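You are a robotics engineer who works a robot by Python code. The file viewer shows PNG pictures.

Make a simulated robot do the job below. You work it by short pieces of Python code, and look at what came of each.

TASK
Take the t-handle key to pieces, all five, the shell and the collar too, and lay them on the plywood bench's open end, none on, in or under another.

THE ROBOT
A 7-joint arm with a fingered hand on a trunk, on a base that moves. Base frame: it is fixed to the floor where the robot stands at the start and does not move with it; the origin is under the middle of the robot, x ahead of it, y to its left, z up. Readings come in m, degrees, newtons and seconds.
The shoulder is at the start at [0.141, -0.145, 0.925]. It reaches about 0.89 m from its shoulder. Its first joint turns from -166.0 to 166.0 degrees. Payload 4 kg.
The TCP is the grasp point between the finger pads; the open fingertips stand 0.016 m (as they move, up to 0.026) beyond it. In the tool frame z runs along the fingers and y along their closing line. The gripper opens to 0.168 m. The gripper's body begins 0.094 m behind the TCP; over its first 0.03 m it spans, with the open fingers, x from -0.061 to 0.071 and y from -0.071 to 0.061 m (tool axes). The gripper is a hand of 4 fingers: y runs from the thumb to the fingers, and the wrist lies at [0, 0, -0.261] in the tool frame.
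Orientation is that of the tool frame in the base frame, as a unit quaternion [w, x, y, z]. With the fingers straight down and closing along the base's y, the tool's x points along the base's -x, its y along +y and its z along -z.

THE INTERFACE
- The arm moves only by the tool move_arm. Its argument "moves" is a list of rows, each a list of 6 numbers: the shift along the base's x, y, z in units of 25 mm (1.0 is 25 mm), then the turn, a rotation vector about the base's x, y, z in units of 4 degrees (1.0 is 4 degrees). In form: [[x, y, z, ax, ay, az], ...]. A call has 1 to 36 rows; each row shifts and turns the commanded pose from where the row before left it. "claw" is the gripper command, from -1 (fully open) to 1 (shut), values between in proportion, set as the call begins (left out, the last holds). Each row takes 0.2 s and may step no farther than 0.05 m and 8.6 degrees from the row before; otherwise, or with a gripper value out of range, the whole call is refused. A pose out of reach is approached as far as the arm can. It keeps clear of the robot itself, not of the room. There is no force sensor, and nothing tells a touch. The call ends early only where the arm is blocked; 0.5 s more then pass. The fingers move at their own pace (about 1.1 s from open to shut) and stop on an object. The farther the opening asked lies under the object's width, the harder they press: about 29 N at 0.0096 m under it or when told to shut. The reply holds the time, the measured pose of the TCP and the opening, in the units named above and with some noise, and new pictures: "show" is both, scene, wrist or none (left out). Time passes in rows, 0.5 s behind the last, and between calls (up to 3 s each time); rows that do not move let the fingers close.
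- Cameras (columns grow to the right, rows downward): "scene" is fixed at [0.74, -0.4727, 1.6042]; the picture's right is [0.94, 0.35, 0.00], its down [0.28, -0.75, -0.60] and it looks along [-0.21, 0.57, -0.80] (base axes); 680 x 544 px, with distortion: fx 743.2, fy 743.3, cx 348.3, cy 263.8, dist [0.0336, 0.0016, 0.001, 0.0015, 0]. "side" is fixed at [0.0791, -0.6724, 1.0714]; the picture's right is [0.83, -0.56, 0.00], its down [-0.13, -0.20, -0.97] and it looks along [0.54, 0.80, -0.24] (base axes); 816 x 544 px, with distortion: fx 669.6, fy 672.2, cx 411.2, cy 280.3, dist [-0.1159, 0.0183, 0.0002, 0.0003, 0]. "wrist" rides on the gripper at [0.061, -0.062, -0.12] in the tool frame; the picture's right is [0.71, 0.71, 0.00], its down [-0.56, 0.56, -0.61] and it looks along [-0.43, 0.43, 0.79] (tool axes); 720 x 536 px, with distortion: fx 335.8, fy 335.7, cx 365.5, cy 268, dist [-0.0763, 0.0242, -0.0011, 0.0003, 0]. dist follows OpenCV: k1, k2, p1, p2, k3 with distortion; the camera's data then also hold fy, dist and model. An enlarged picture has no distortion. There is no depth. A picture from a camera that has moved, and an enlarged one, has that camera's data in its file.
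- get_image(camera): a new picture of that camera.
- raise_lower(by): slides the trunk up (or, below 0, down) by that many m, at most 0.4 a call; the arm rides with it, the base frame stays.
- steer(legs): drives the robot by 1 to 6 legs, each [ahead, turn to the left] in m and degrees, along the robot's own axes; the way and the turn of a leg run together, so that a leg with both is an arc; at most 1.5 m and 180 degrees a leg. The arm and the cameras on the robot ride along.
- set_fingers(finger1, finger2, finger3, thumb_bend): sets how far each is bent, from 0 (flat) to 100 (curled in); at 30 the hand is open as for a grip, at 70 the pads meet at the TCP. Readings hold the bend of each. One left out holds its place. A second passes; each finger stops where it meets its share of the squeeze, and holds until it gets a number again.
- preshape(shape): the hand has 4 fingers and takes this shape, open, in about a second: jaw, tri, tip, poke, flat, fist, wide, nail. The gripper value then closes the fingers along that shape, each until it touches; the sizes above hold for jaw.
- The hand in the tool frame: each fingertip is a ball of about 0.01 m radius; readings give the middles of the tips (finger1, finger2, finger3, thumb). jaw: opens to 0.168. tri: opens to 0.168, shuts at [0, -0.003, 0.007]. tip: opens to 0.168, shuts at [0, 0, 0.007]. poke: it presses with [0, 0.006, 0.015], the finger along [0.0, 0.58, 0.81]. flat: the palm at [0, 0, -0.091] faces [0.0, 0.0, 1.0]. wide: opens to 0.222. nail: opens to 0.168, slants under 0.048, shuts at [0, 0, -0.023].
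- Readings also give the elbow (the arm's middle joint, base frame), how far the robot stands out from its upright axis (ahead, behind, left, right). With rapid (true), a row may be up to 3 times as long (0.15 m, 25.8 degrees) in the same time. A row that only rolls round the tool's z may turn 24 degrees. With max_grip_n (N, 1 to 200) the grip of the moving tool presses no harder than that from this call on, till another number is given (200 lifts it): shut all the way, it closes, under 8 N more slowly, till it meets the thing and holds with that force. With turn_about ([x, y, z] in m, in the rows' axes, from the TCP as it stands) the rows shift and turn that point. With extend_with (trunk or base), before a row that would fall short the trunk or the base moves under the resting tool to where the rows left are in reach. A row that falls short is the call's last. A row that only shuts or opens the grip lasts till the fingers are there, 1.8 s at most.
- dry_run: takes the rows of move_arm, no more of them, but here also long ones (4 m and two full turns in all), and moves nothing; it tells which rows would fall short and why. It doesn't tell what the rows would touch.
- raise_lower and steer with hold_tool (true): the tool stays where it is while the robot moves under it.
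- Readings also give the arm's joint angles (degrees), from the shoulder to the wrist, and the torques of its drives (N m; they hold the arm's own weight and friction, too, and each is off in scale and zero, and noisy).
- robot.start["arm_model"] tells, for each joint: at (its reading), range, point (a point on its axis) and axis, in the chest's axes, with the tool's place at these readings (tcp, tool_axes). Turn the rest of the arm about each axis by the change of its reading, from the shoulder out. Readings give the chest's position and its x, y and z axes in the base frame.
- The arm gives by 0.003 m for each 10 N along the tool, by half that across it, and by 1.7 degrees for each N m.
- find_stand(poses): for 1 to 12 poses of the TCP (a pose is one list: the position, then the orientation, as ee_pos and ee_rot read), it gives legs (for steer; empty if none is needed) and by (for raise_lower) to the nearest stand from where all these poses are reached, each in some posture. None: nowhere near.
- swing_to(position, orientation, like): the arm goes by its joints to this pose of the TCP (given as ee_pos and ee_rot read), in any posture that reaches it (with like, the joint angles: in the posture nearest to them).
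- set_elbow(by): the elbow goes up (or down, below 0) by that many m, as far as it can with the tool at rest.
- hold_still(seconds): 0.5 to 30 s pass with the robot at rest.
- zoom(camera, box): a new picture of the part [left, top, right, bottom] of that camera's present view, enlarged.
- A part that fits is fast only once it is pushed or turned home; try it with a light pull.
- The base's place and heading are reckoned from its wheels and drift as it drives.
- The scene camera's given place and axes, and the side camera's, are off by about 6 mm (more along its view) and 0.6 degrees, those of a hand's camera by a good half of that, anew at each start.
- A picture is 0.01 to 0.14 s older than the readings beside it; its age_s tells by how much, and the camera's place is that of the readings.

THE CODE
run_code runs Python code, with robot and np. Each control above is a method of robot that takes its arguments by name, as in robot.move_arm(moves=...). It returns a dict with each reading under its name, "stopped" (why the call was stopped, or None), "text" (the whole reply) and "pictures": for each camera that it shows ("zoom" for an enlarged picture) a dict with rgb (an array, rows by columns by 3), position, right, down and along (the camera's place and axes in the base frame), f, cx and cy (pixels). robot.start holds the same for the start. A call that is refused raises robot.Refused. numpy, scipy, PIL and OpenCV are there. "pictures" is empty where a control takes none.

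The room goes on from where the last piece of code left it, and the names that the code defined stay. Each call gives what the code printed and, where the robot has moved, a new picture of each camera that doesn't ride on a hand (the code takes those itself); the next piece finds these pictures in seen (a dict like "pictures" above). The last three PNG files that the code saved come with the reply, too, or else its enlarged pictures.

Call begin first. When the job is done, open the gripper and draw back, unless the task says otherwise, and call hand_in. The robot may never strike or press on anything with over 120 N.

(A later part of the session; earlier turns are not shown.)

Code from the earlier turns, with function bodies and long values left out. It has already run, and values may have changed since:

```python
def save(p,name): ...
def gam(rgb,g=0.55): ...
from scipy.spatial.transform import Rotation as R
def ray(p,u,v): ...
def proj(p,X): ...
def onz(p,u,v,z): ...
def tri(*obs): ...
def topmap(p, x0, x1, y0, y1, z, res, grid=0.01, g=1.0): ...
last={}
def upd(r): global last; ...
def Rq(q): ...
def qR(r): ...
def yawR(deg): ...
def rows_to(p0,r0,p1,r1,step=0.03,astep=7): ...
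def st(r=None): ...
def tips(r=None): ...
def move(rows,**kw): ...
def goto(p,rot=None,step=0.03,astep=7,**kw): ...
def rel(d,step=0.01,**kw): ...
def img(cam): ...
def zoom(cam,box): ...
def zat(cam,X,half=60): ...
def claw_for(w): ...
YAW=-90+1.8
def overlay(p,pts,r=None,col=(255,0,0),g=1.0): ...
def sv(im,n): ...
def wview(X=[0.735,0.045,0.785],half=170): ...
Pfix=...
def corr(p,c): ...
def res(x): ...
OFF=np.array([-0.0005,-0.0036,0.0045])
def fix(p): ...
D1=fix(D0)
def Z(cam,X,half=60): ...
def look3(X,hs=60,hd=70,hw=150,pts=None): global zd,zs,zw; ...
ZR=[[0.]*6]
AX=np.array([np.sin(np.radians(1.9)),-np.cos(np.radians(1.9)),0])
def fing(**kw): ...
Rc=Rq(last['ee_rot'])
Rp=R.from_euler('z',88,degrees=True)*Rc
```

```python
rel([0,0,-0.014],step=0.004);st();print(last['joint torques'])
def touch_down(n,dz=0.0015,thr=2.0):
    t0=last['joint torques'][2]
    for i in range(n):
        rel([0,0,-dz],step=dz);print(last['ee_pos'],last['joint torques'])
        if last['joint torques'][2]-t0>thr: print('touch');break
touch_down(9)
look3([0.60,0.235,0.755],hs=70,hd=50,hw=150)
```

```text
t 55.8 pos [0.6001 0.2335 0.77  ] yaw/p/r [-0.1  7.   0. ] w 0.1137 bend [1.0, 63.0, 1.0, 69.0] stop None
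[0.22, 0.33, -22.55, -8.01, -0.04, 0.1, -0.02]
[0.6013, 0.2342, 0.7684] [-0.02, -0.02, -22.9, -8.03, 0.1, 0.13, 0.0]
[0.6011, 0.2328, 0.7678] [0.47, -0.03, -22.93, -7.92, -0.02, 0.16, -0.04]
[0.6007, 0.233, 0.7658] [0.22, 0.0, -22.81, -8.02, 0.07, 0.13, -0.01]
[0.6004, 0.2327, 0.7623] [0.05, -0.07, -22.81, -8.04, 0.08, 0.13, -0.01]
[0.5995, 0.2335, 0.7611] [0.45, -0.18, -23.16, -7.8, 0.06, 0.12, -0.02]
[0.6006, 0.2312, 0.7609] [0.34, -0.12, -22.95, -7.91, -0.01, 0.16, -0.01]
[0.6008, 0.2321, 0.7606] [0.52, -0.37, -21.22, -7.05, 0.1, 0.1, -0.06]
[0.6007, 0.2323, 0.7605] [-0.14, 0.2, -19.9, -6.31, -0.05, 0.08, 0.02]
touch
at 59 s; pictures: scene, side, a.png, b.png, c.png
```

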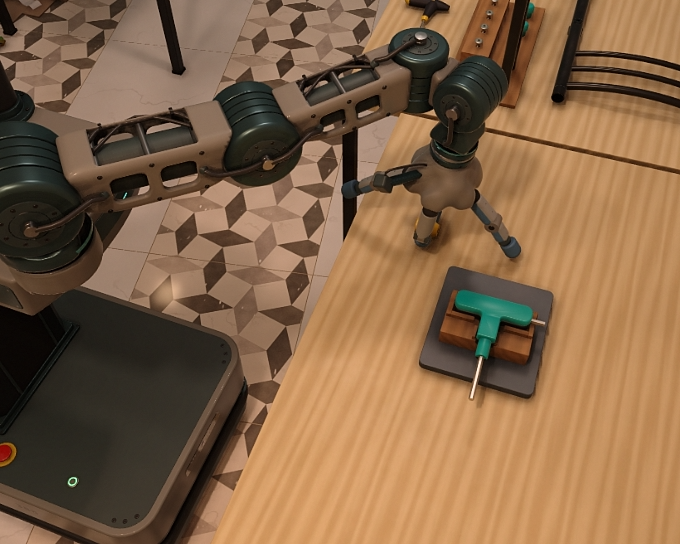

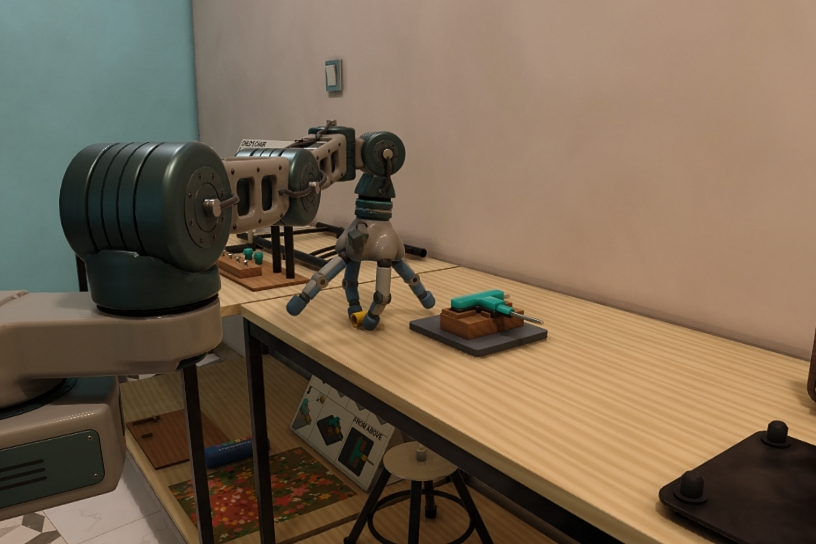

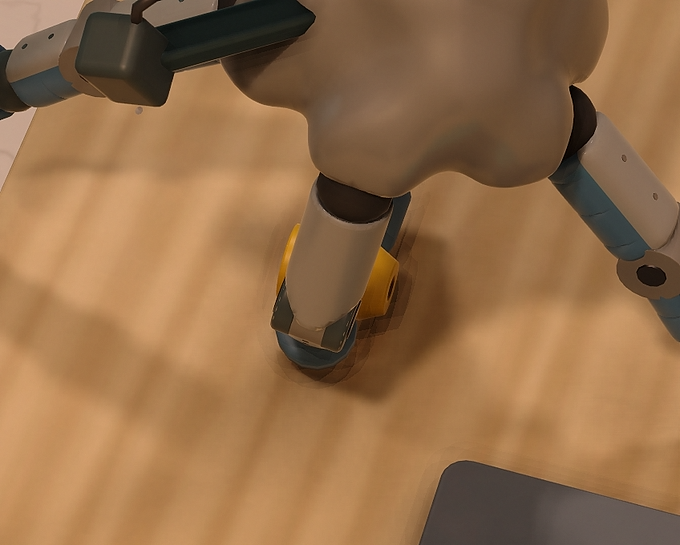

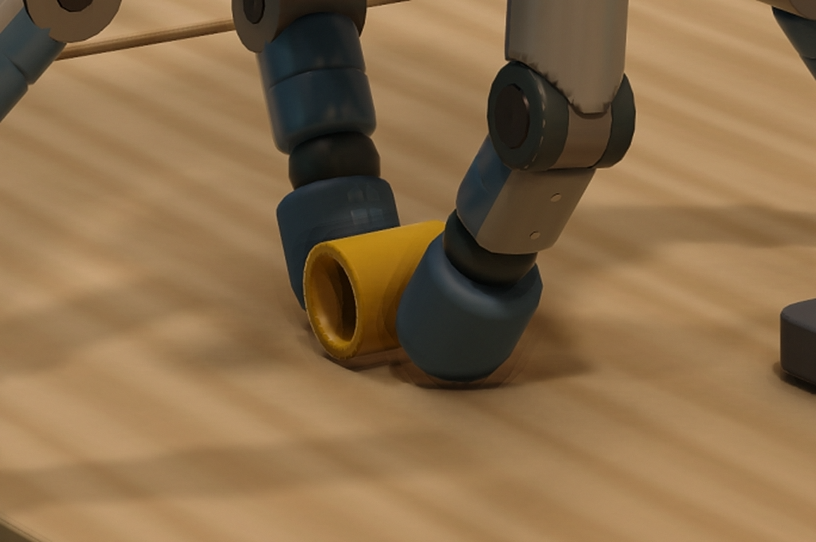

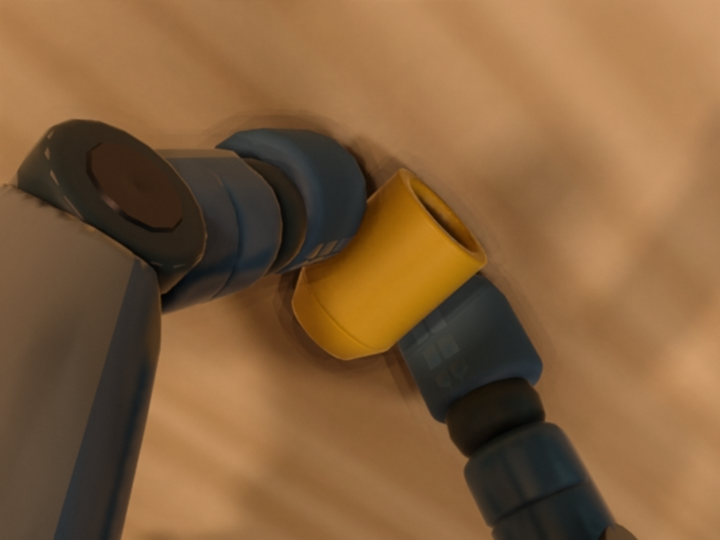

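```python
rel([0,0,0.0025],step=0.0015);st();print(last['joint torques'])
fing(finger2=61.5,thumb_bend=67)
robot.hold_still(seconds=1)
fing(finger2=59,thumb_bend=64)
z1=Z('side',[0.60,0.235,0.755],50);save(z1,'a.png')
rel([0,0,0.03],step=0.005);rel([0,0,0.06],step=0.02);st()
z1=Z('side',[0.60,0.235,0.755],50);save(z1,'b.png')
robot.hold_still(seconds=2)
z1=Z('side',[0.60,0.235,0.755],50);save(z1,'c.png')
```

```text
t 59.9 pos [0.6008 0.2322 0.7606] yaw/p/r [-0.2  6.9  0. ] w 0.1137 bend [1.0, 63.0, 1.0, 69.0] stop None
[0.08, -0.2, -22.46, -7.15, -0.05, 0.07, 0.05]
t 61.2 pos [0.6008 0.2324 0.7604] yaw/p/r [-0.2  6.9 -0.1] w 0.1137 bend [1.0, 61.0, 1.0, 67.0] stop None
t 63.1 pos [0.6008 0.2324 0.7604] yaw/p/r [-0.2  6.9 -0.1] w 0.1146 bend [1.0, 59.0, 1.0, 64.0] stop None
t 65.8 pos [0.6031 0.2316 0.851 ] yaw/p/r [-0.3  6.9  0. ] w 0.1146 bend [1.0, 59.0, 1.0, 64.0] stop None
at 68 s; pictures: scene, side, a.png, b.png, c.png
```

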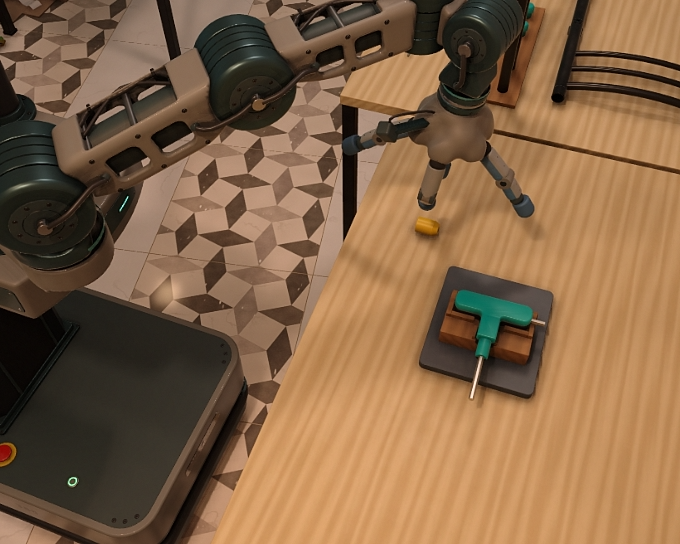

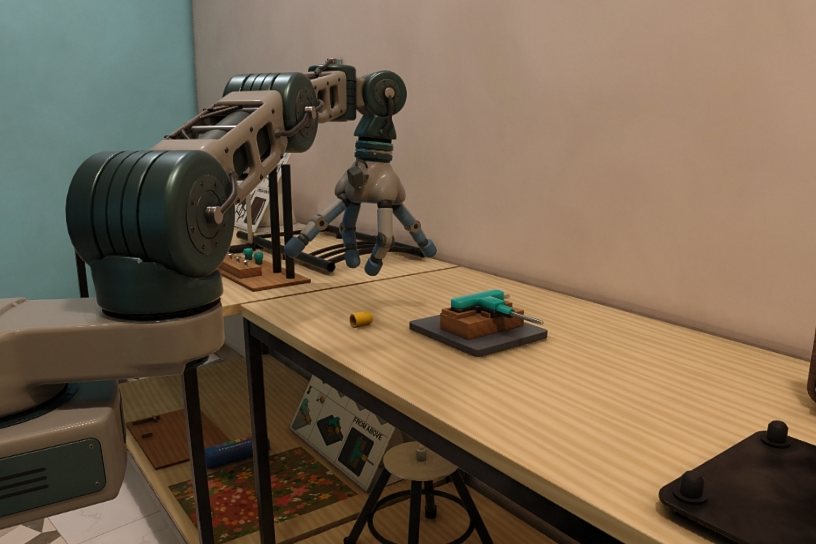

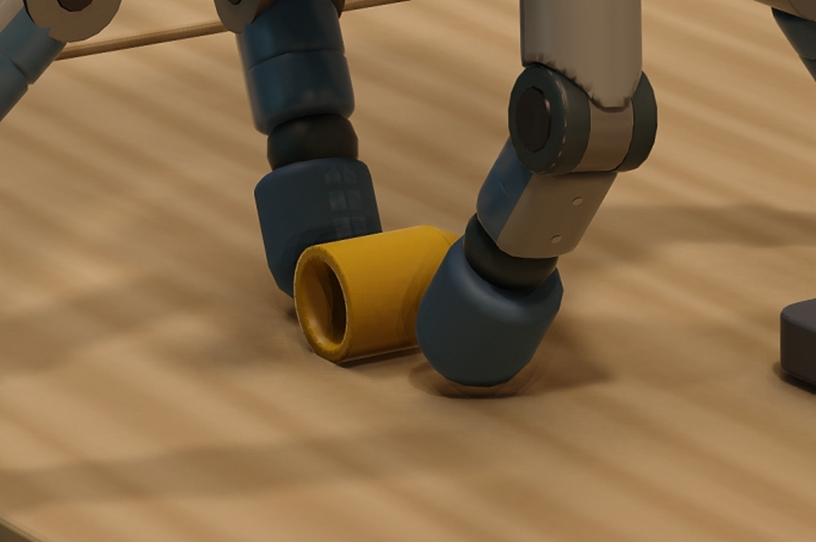

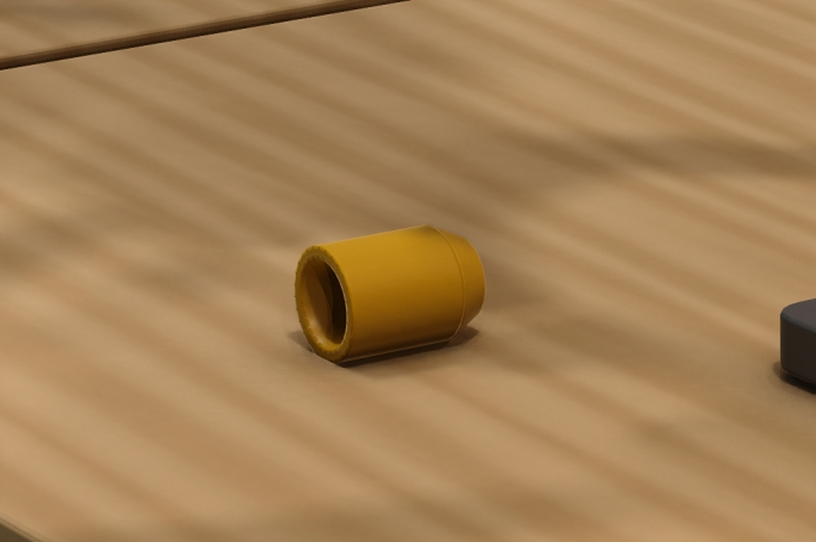

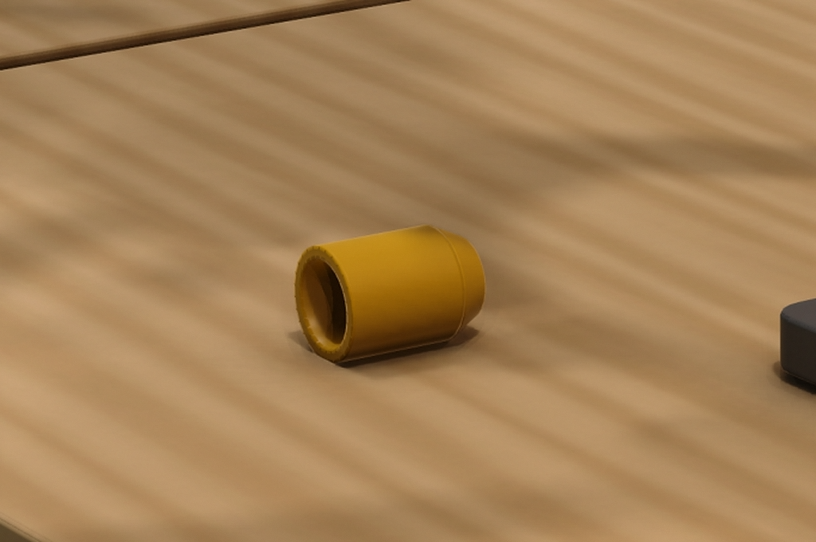

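```python
goto([0.55,0.18,0.92],yawR(0),step=0.02);st()
r=upd(robot.steer(legs=[[0.10,0]]));print(r['text'])
zs=Z('scene',[0.73,0.05,0.79],65);zd=Z('side',[0.73,0.05,0.79],60)
save(zs,'a.png');save(zd,'b.png')
sv(topmap(zs,0.66,0.81,-0.045,0.135,0.7915,0.0002,0.01),'c.png')
```

```text
t 69.7 pos [0.5476 0.1808 0.9172] yaw/p/r [-0.3  0.1 -0.2] w 0.1146 bend [1.0, 59.0, 1.0, 64.0] stop None
time: 70.9
ee_pos: [0.6508, 0.1825, 0.918]
ee_rot: [-0.001, 0.001, 1.0, 0.0]
gripper_width: 0.1146
shape: fingers
bend: [1.0, 59.0, 1.0, 64.0]
fingertips: [[0.1262, 0.0001, -0.0152], [0.0002, 0.0329, 0.0064], [-0.126, 0.0002, -0.015], [-0.0005, -0.0219, 0.007]]
joint angles: [42.8, -89.7, 47.8, 42.4, 61.8, 90.1, -104.7]
joint torques: [0.88, 0.01, -19.71, -7.92, 0.09, -0.08, -0.04]
elbow: [0.4345, 0.0489, 1.1425]
trunk travel left (down, up): [-0.478, 0.112]
robot x, y, heading: [0.0991, -0.0022, 0.3]
stands out: [0.686, 0.255, 0.267, 0.267]
chest position: [0.1036, -0.0006, 0.9939]
chest axes: [[1.0, 0.0022, 0.0008], [-0.0022, 1.0, -0.0001], [-0.0008, 0.0001, 1.0]]
at 71 s; pictures: scene, side, a.png, b.png, c.png
```

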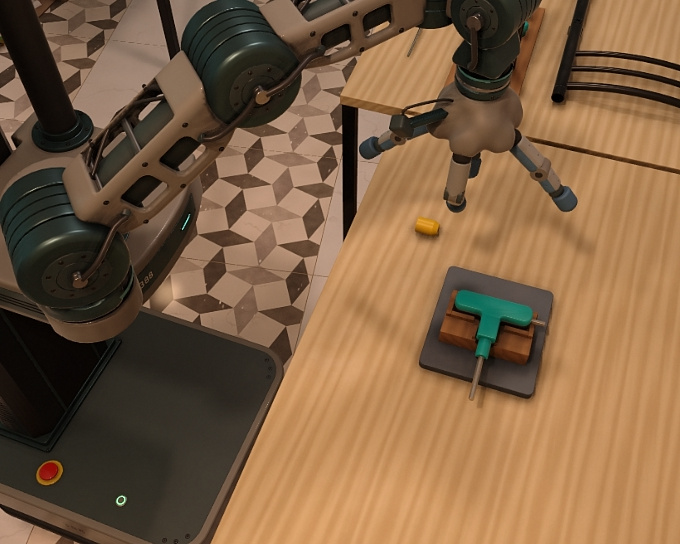

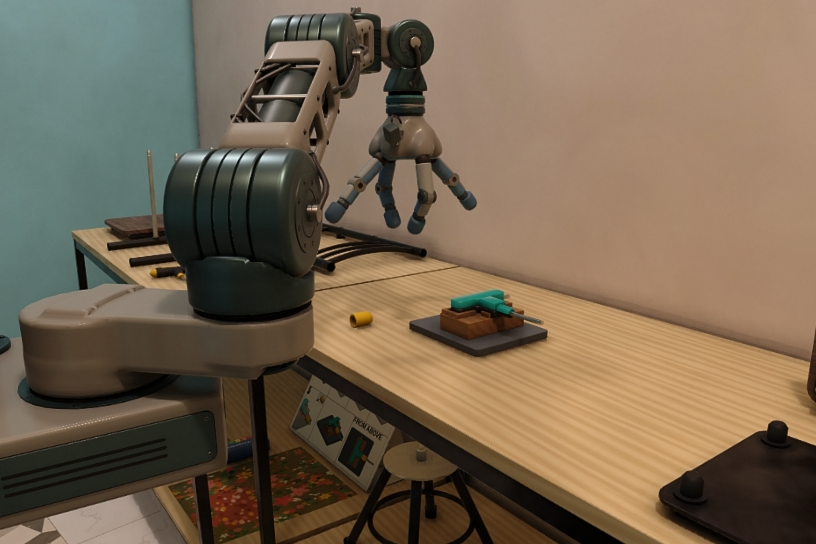

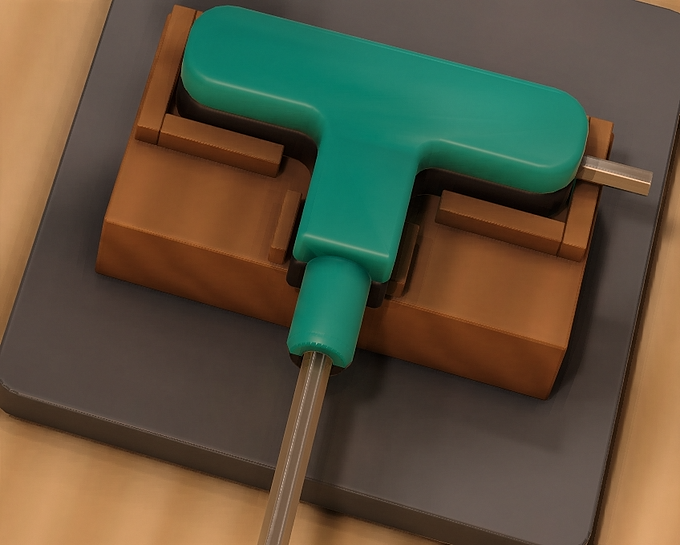

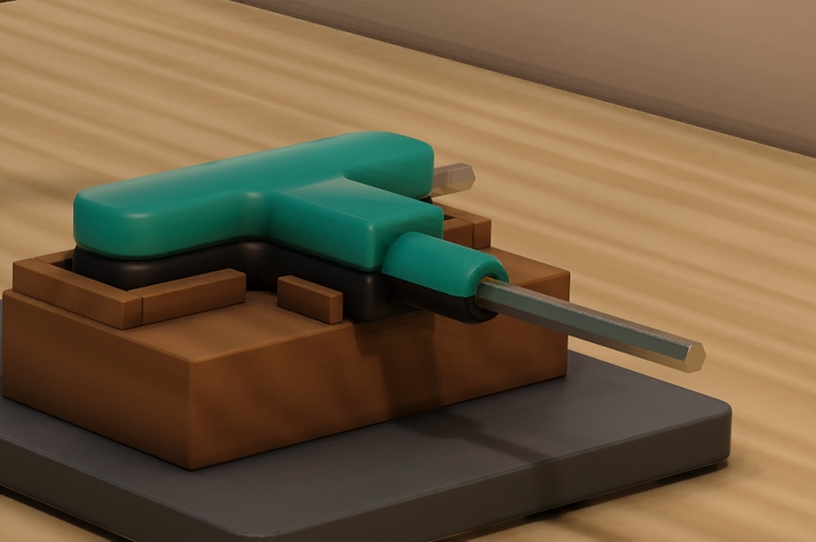

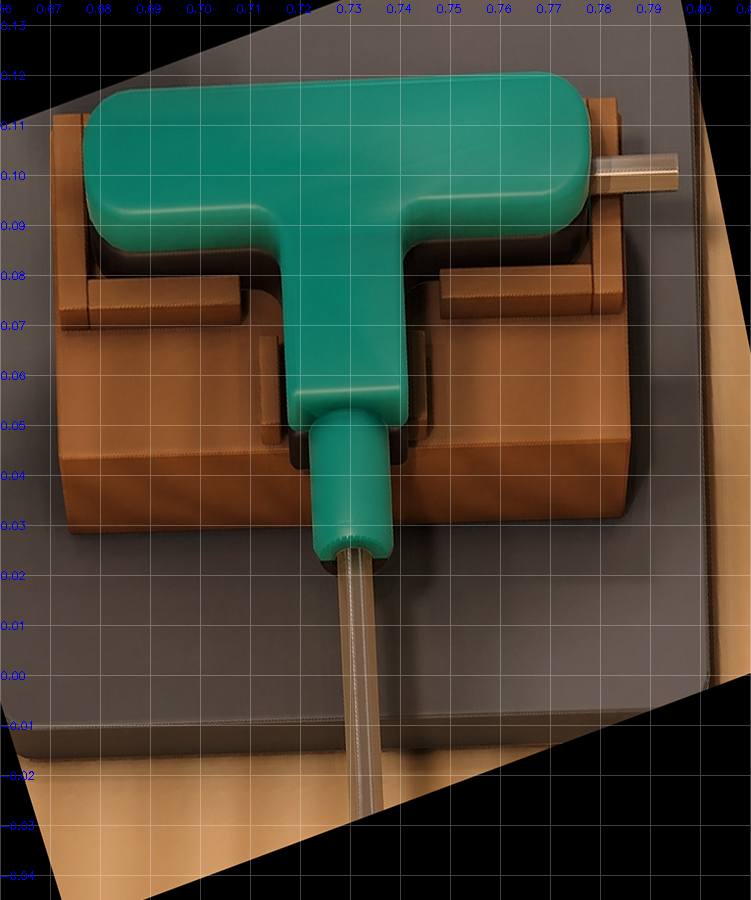

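```python
upd(robot.preshape(shape='tip'));st()
goto([0.729,0.067,0.89],yawR(YAW),step=0.02,claw=claw_for(0.05));st()
for w in (0.03,0.016,0.008,0.0):
    move(ZR*10,claw=claw_for(w));st();print(last['fingertips'])
move(ZR*10,claw=claw_for(0.12));st()
zw=Z('wrist',[0.73,0.06,0.785],170)
Ptrue={k:np.array(v)+OFF for k,v in Pfix.items()}
sv(overlay(zw,[Ptrue[k] for k in('bl','br','short')]),'a.png')
```

```text
t 71.8 pos [0.65   0.183  0.9174] yaw/p/r [-0.2  0.1  0. ] w 0.1369 bend [5.0, 39.0, 3.0, 38.0] stop None
t 75.2 pos [0.7283 0.067  0.8912] yaw/p/r [-87.9   0.1   0.1] w 0.0485 bend [5.0, 58.0, 5.0, 58.0] stop None
t 77.8 pos [0.7284 0.0669 0.8907] yaw/p/r [-87.9   0.1   0.1] w 0.0295 bend [5.0, 63.0, 5.0, 63.0] stop None
[[0.124, 0.0001, -0.0131], [0.0004, 0.0237, 0.0075], [-0.1246, 0.0007, -0.0122], [-0.0002, -0.0236, 0.0075]]
t 80.5 pos [0.7284 0.0669 0.8907] yaw/p/r [-87.9   0.1   0.1] w 0.0156 bend [4.0, 66.0, 4.0, 67.0] stop None
[[0.124, 0.0001, -0.0131], [0.0002, 0.0178, 0.0063], [-0.124, 0.0001, -0.0123], [-0.0006, -0.0165, 0.0075]]
t 83.2 pos [0.7284 0.0669 0.8907] yaw/p/r [-87.9   0.1   0.1] w 0.0089 bend [5.0, 68.0, 5.0, 68.0] stop None
[[0.124, 0.0001, -0.0131], [-0.0004, 0.0133, 0.0063], [-0.124, 0.0001, -0.0123], [-0.0007, -0.0133, 0.0064]]
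t 85.5 pos [0.7284 0.0669 0.8907] yaw/p/r [-87.9   0.1   0.1] w 0.0001 bend [27.0, 71.0, 27.0, 70.0] stop None
[[0.0976, -0.0006, 0.005], [0.0002, 0.0065, 0.0062], [-0.0971, 0.0004, 0.005], [-0.0002, -0.0057, 0.0061]]
t 88.3 pos [0.7284 0.0669 0.8907] yaw/p/r [-87.9   0.1   0.1] w 0.1211 bend [4.0, 41.0, 5.0, 41.0] stop None
at 88 s; pictures: scene, side, a.png
```

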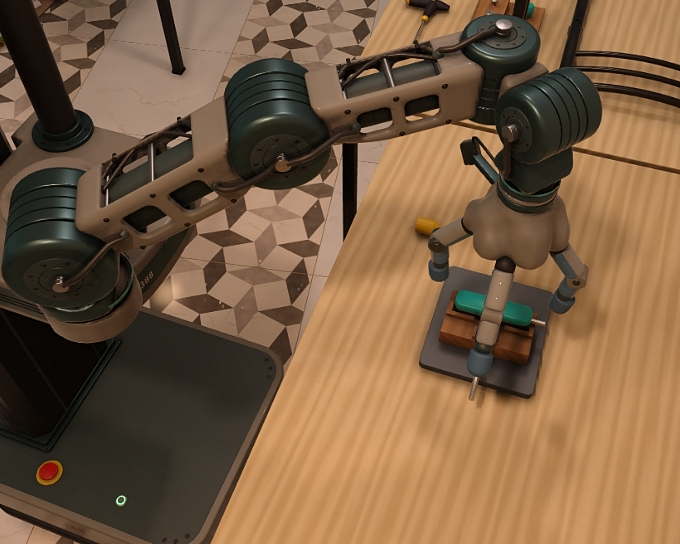

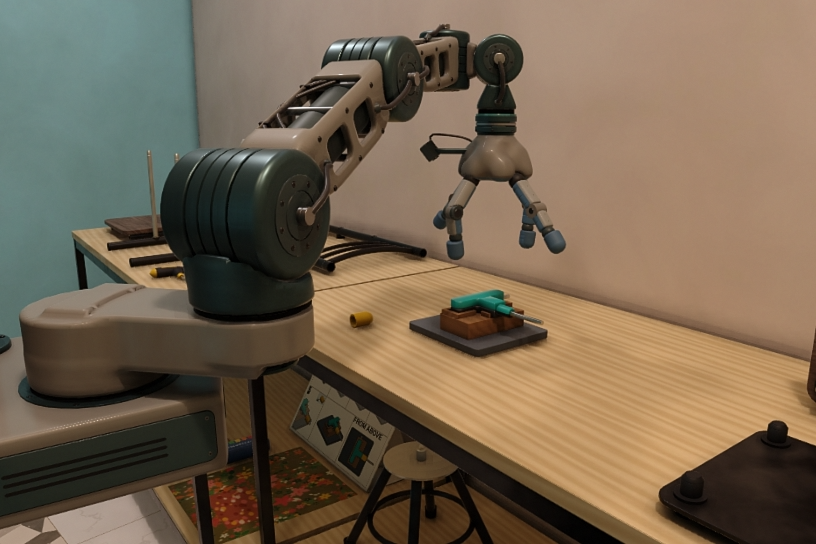

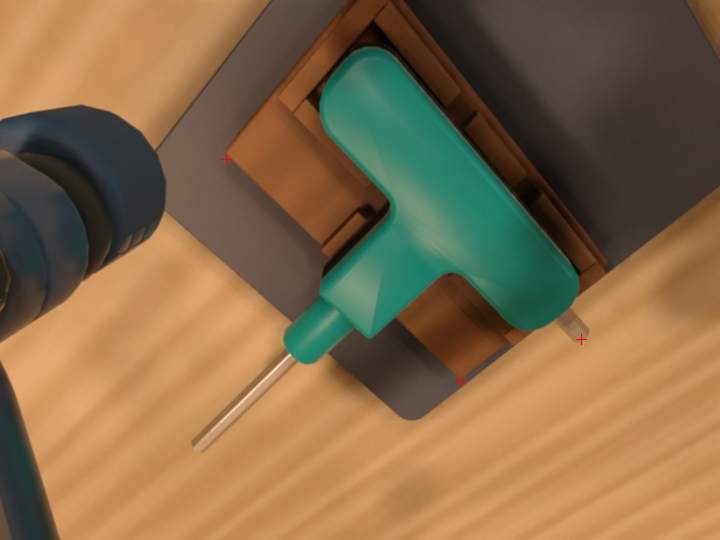

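```python
move(ZR*3,claw=claw_for(0.042))
goto([0.7288,0.067,0.83],yawR(YAW),step=0.015)
goto([0.7288,0.067,0.8048],yawR(YAW),step=0.005);st();print(tips());print(last['joint torques'])
look3([0.729,0.067,0.795],hs=60,hd=55,hw=150,pts=tips()[[1,3]])
```

```text
t 93.4 pos [0.7284 0.0678 0.8053] yaw/p/r [-88.4  -0.4  -0.2] w 0.0411 bend [4.0, 60.0, 3.0, 60.0] stop None
[[ 0.7244  0.1919  0.8179]
 [ 0.7596  0.0682  0.7985]
 [ 0.7321 -0.0568  0.8192]
 [ 0.6975  0.0666  0.7979]]
[0.61, -0.35, -22.55, -7.86, 0.03, 0.05, -0.05]
at 93 s; pictures: scene, side, a.png, b.png, c.png
```

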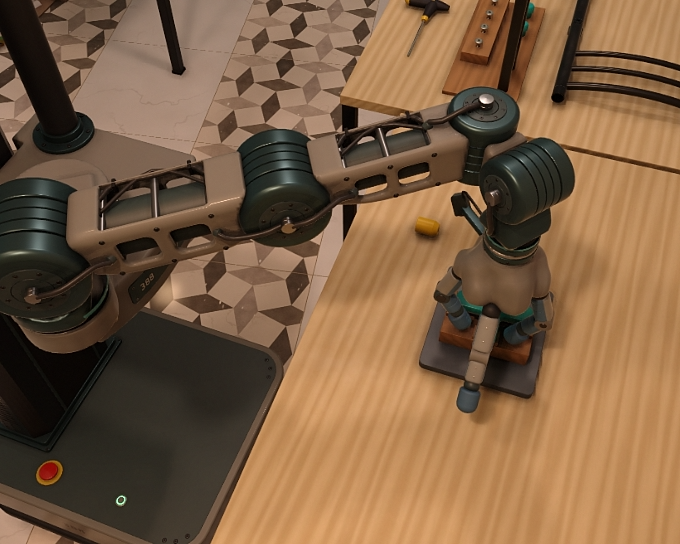

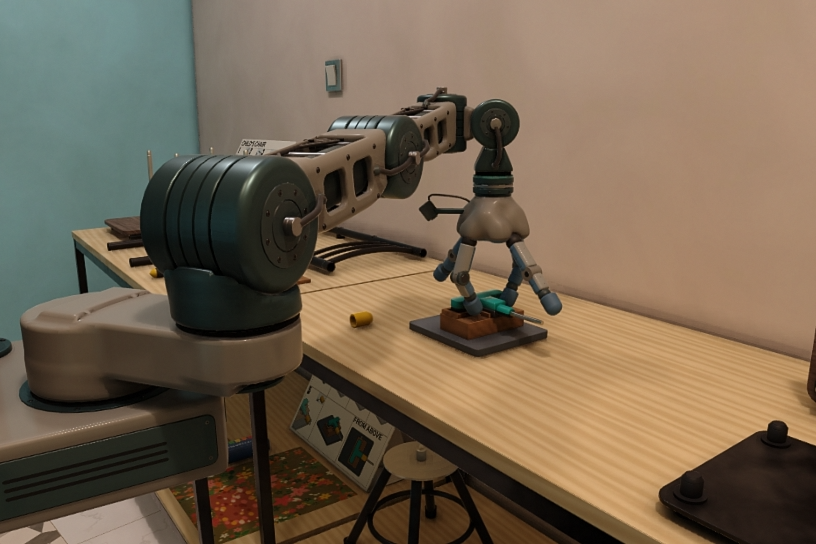

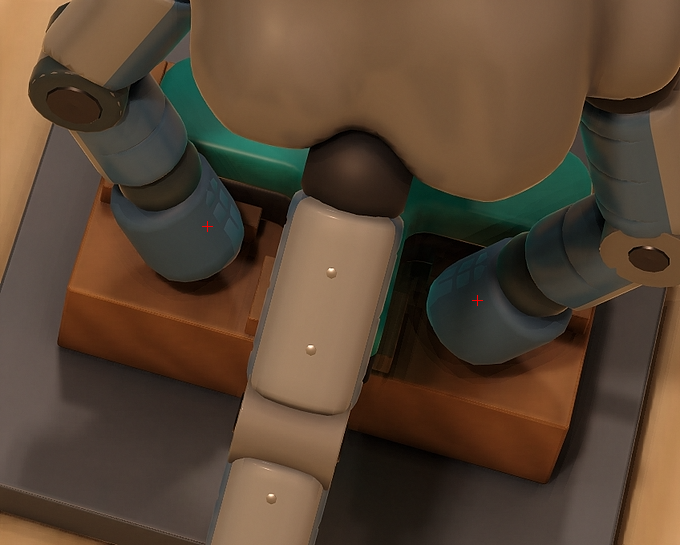

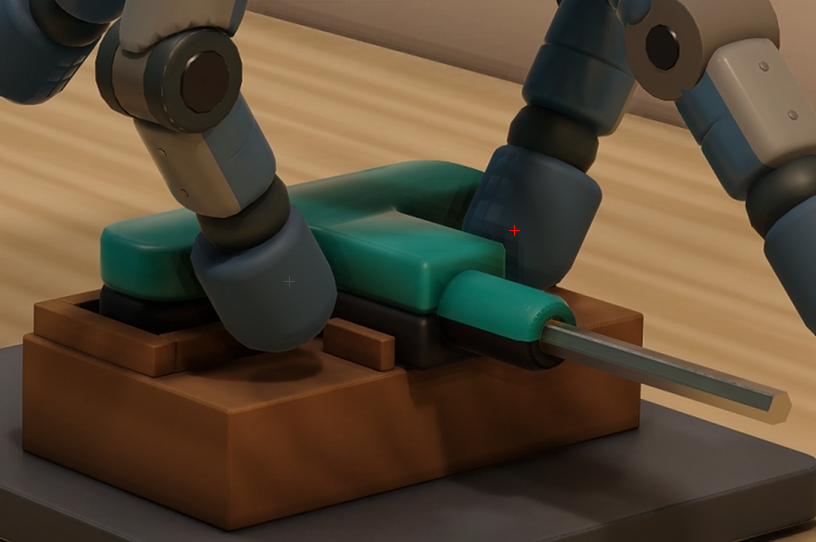

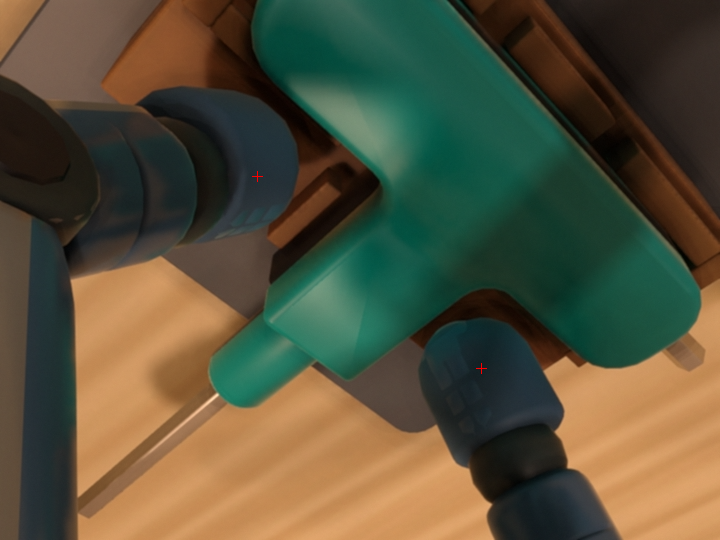

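```python
move(ZR*2,claw=claw_for(0.028),max_grip_n=20)
move(ZR*4,claw=claw_for(0.012));st();print(tips()[[1,3]]);print(last['joint torques'])
for i in range(3):
    rel([0,0,0.002],step=0.001);st();print(last['joint torques'])
look3([0.729,0.067,0.795],hs=60,hd=55,hw=150)
```

```text
t 96.3 pos [0.7284 0.0677 0.805 ] yaw/p/r [-88.4  -0.4  -0.2] w 0.0213 bend [17.0, 66.0, 19.0, 65.0] stop None
[[0.7475 0.0679 0.7994]
 [0.7103 0.0674 0.7986]]
[-0.17, -0.02, -23.64, -7.59, -0.03, 0.03, 0.0]
t 97.2 pos [0.7277 0.067  0.806 ] yaw/p/r [-88.4  -0.4  -0.2] w 0.0213 bend [17.0, 66.0, 25.0, 65.0] stop None
[0.12, -0.13, -23.28, -7.95, 0.03, 0.04, 0.0]
t 98.0 pos [0.7283 0.0672 0.8095] yaw/p/r [-88.4  -0.4  -0.2] w 0.0213 bend [17.0, 66.0, 27.0, 65.0] stop None
[0.15, -0.14, -23.4, -7.36, 0.04, 0.17, 0.0]
t 98.7 pos [0.7274 0.0687 0.812 ] yaw/p/r [-88.4  -0.4  -0.2] w 0.0213 bend [17.0, 66.0, 27.0, 65.0] stop None
[-0.22, 0.21, -23.63, -7.57, -0.07, 0.02, 0.02]
at 99 s; pictures: scene, side, a.png, b.png, c.png
```

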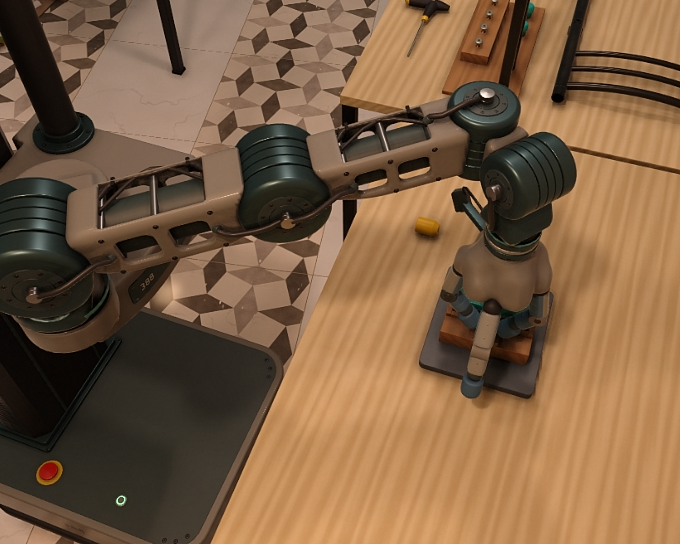

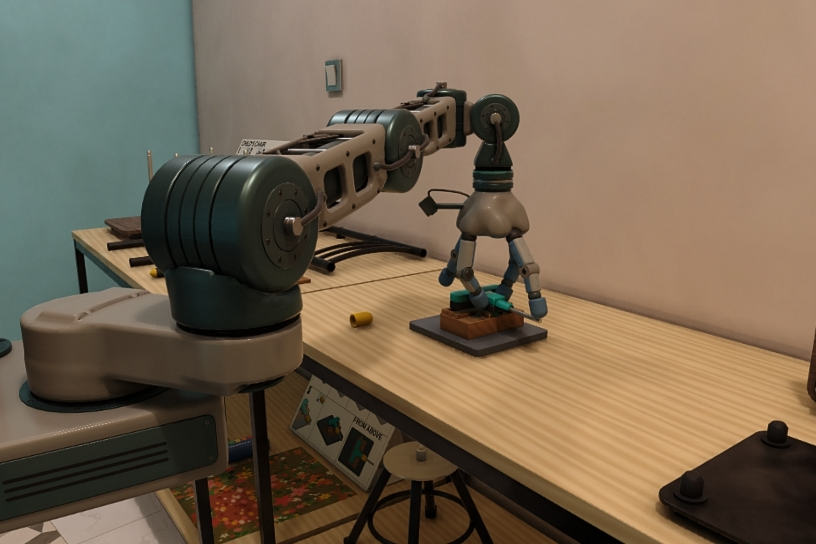

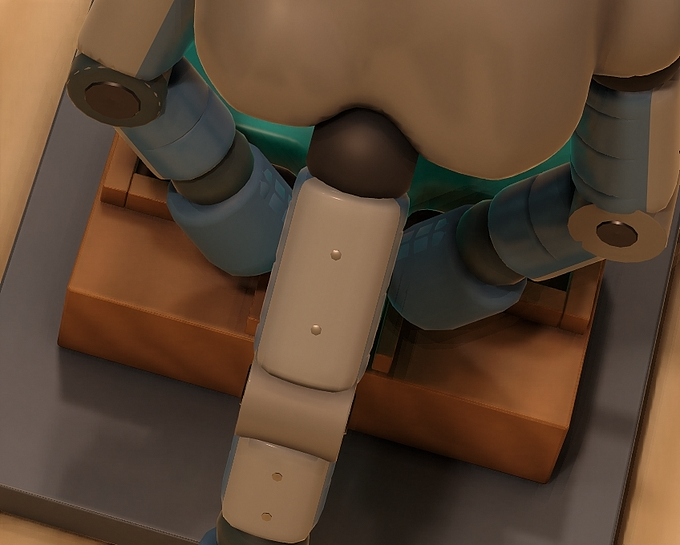

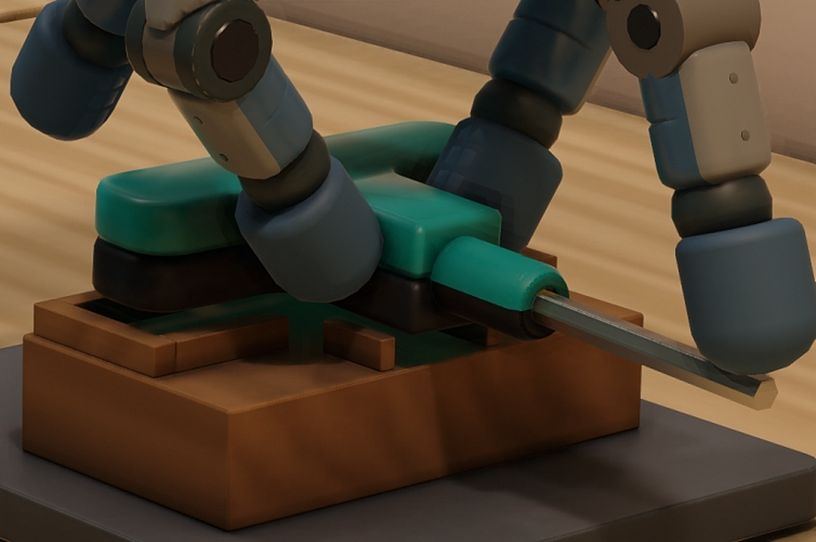

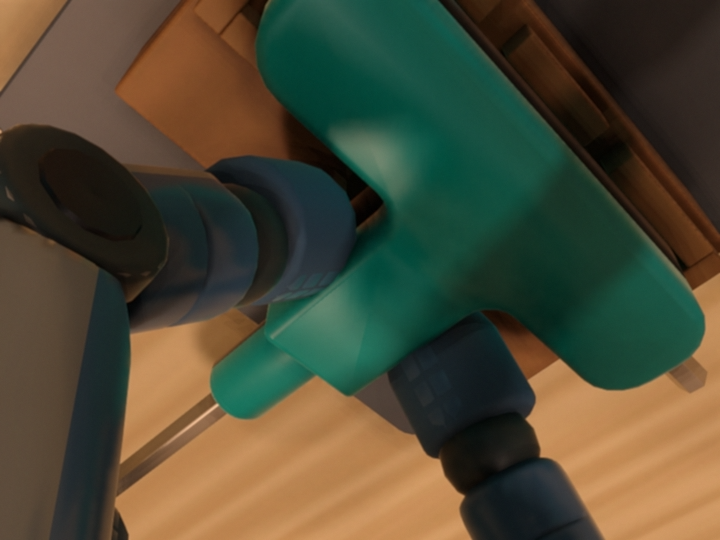

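```python
fing(finger1=0,finger3=0)
zd0=Z('side',[0.729,0.067,0.795],55);save(zd0,'a.png')
rel([0.0004,-0.0005,-0.005],step=0.001);st();print(last['joint torques'])
rel([0,0,-0.002],step=0.001);st();print(last['joint torques'])
zd=Z('side',[0.729,0.067,0.795],55);save(zd,'b.png')
zw=Z('wrist',[0.729,0.067,0.795],200);save(zw,'c.png')
```

```text
t 99.7 pos [0.7274 0.0686 0.8121] yaw/p/r [-88.4  -0.4  -0.2] w 0.1045 bend [10.0, 66.0, 6.0, 65.0] stop None
t 101.2 pos [0.7297 0.0671 0.8063] yaw/p/r [-88.4  -0.4  -0.2] w 0.1059 bend [9.0, 66.0, 3.0, 65.0] stop None
[0.99, -0.1, -23.47, -7.9, 0.13, -0.06, -0.04]
t 102.0 pos [0.7283 0.0667 0.8047] yaw/p/r [-88.4  -0.4  -0.2] w 0.1059 bend [9.0, 66.0, 3.0, 65.0] stop None
[1.36, -0.01, -22.69, -7.56, 0.24, 0.02, -0.04]
at 102 s; pictures: scene, side, a.png, b.png, c.png
```

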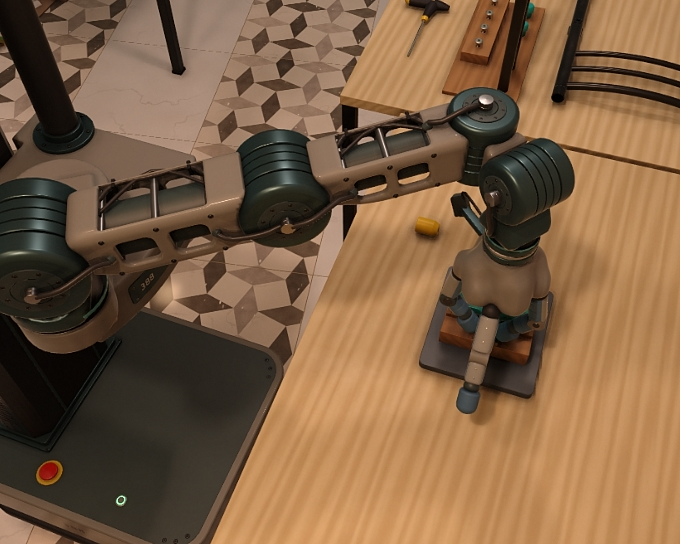

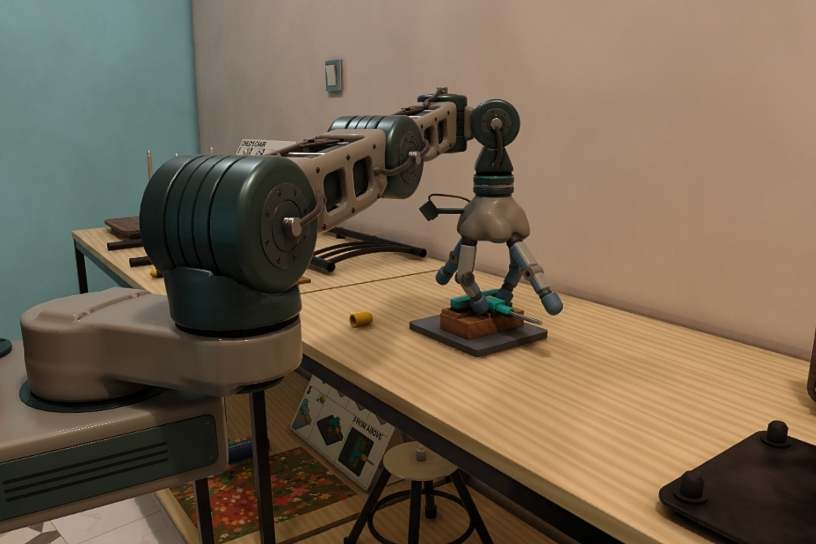

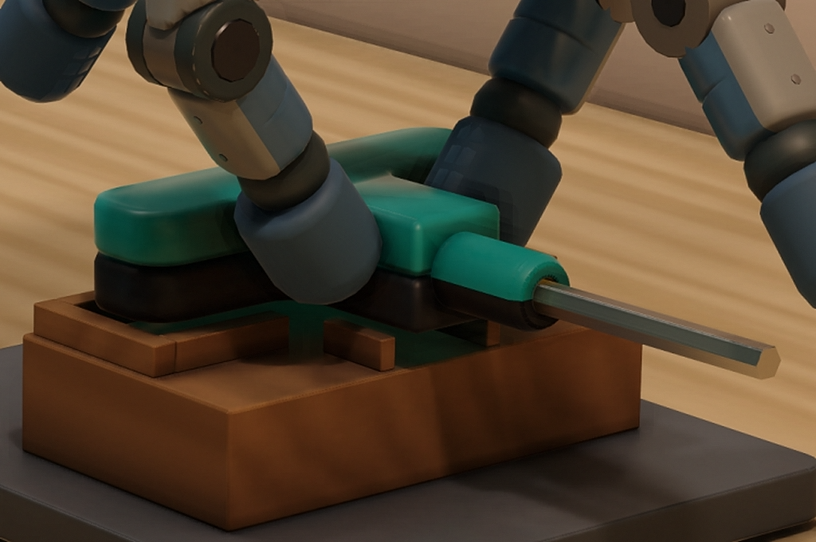

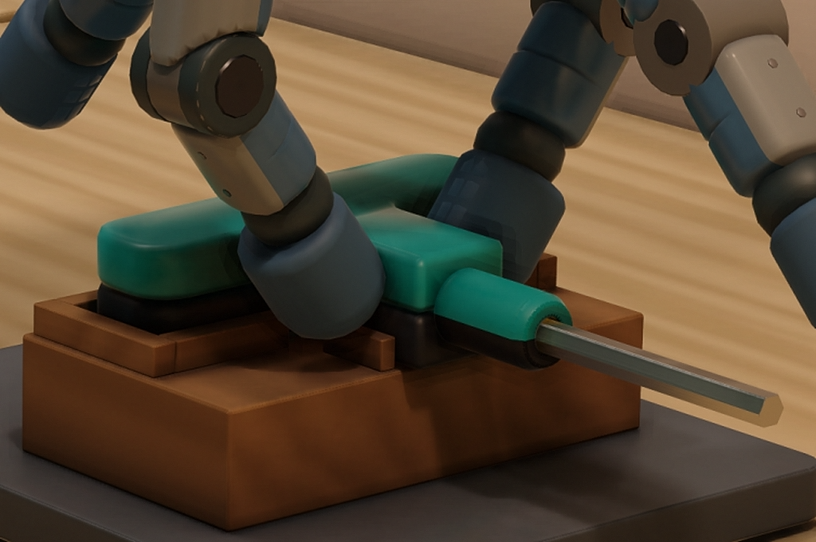

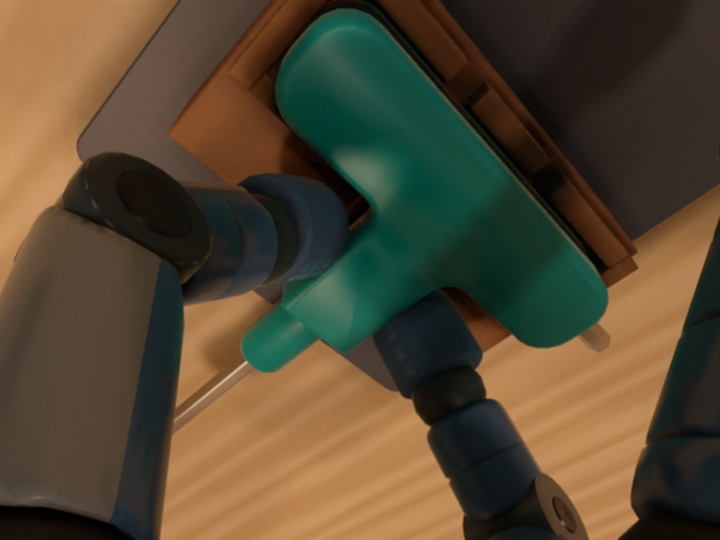

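```python
fing(finger2=60,thumb_bend=60)
rel([0,0,0.03],step=0.01);rel([0,0,0.08],step=0.02);st()
W0=w0=None
for zz in (0.15,0.2,0.25,0.3):
    print(zz,onz(D1,291,428,zz),onz(D1,365,493,zz))
zs=Z('scene',[0.73,0.05,0.79],65);zd=Z('side',[0.73,0.05,0.79],60);save(zd,'a.png')
```

```text
t 103.2 pos [0.7279 0.0663 0.8051] yaw/p/r [-88.4  -0.4  -0.2] w 0.1151 bend [5.0, 60.0, 0.0, 60.0] stop None
t 105.6 pos [0.7291 0.0685 0.9164] yaw/p/r [-88.4  -0.4  -0.2] w 0.1165 bend [1.0, 60.0, 0.0, 60.0] stop None
0.15 [0.8158 1.0725 0.15  ] [0.8206 0.632  0.15  ]
0.2 [0.776  0.9781 0.2   ] [0.7806 0.5614 0.2   ]
0.25 [0.7362 0.8837 0.25  ] [0.7405 0.4907 0.25  ]
0.3 [0.6964 0.7893 0.3   ] [0.7004 0.4201 0.3   ]
at 106 s; pictures: scene, side, a.png
```

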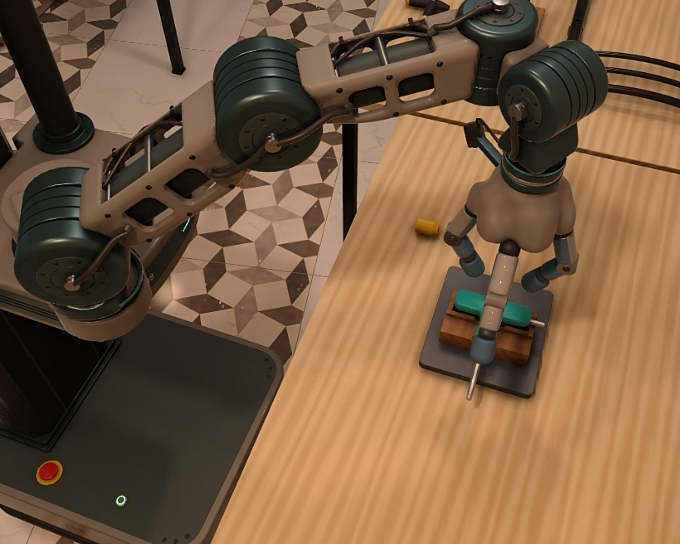

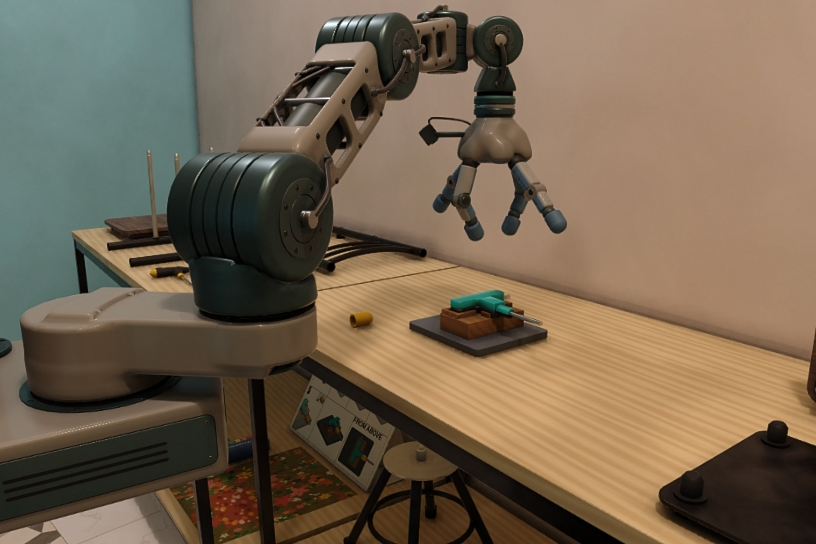

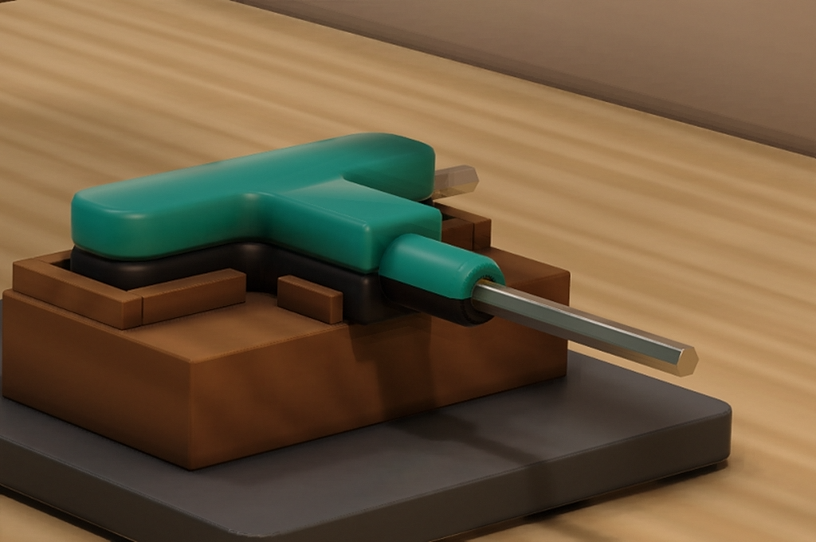

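```python
goto([0.7288,0.067,0.83],yawR(YAW),step=0.02,max_grip_n=10)
goto([0.7288,0.067,0.8078],yawR(YAW),step=0.005);st()
fing(finger2=63.5,thumb_bend=63.5)
fing(finger2=65,thumb_bend=65);print(tips()[[1,3]])
fing(finger2=66,thumb_bend=66);print(tips()[[1,3]])
zd0=Z('side',[0.729,0.067,0.795],45);save(zd0,'a.png')
rel([0,0,0.005],step=0.001);st();print(last['joint torques'])
zd=Z('side',[0.729,0.067,0.795],45);save(zd,'b.png')
zw=Z('wrist',[0.729,0.067,0.795],150);save(zw,'c.png')
```

```text
t 108.4 pos [0.7297 0.0657 0.8063] yaw/p/r [-88.5  -0.2   0.2] w 0.1165 bend [1.0, 60.0, 0.0, 60.0] stop None
t 109.4 pos [0.7297 0.0656 0.8067] yaw/p/r [-88.5  -0.2   0.2] w 0.1152 bend [1.0, 63.0, 0.0, 63.0] stop None
t 110.6 pos [0.7291 0.0666 0.808 ] yaw/p/r [-88.5  -0.2   0.1] w 0.1141 bend [1.0, 65.0, 0.0, 65.0] stop None
[[0.7484 0.0666 0.8017]
 [0.7092 0.0659 0.8007]]
t 111.6 pos [0.7287 0.0656 0.8075] yaw/p/r [-88.5  -0.2   0.2] w 0.1141 bend [1.0, 64.0, 0.0, 67.0] stop None
[[0.7496 0.0666 0.7992]
 [0.7104 0.0647 0.7987]]
t 113.1 pos [0.7293 0.0673 0.8113] yaw/p/r [-88.5  -0.2   0.1] w 0.1141 bend [1.0, 64.0, 0.0, 67.0] stop None
[-0.12, 0.11, -23.55, -7.56, -0.06, 0.04, 0.03]
at 113 s; pictures: scene, side, a.png, b.png, c.png
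```

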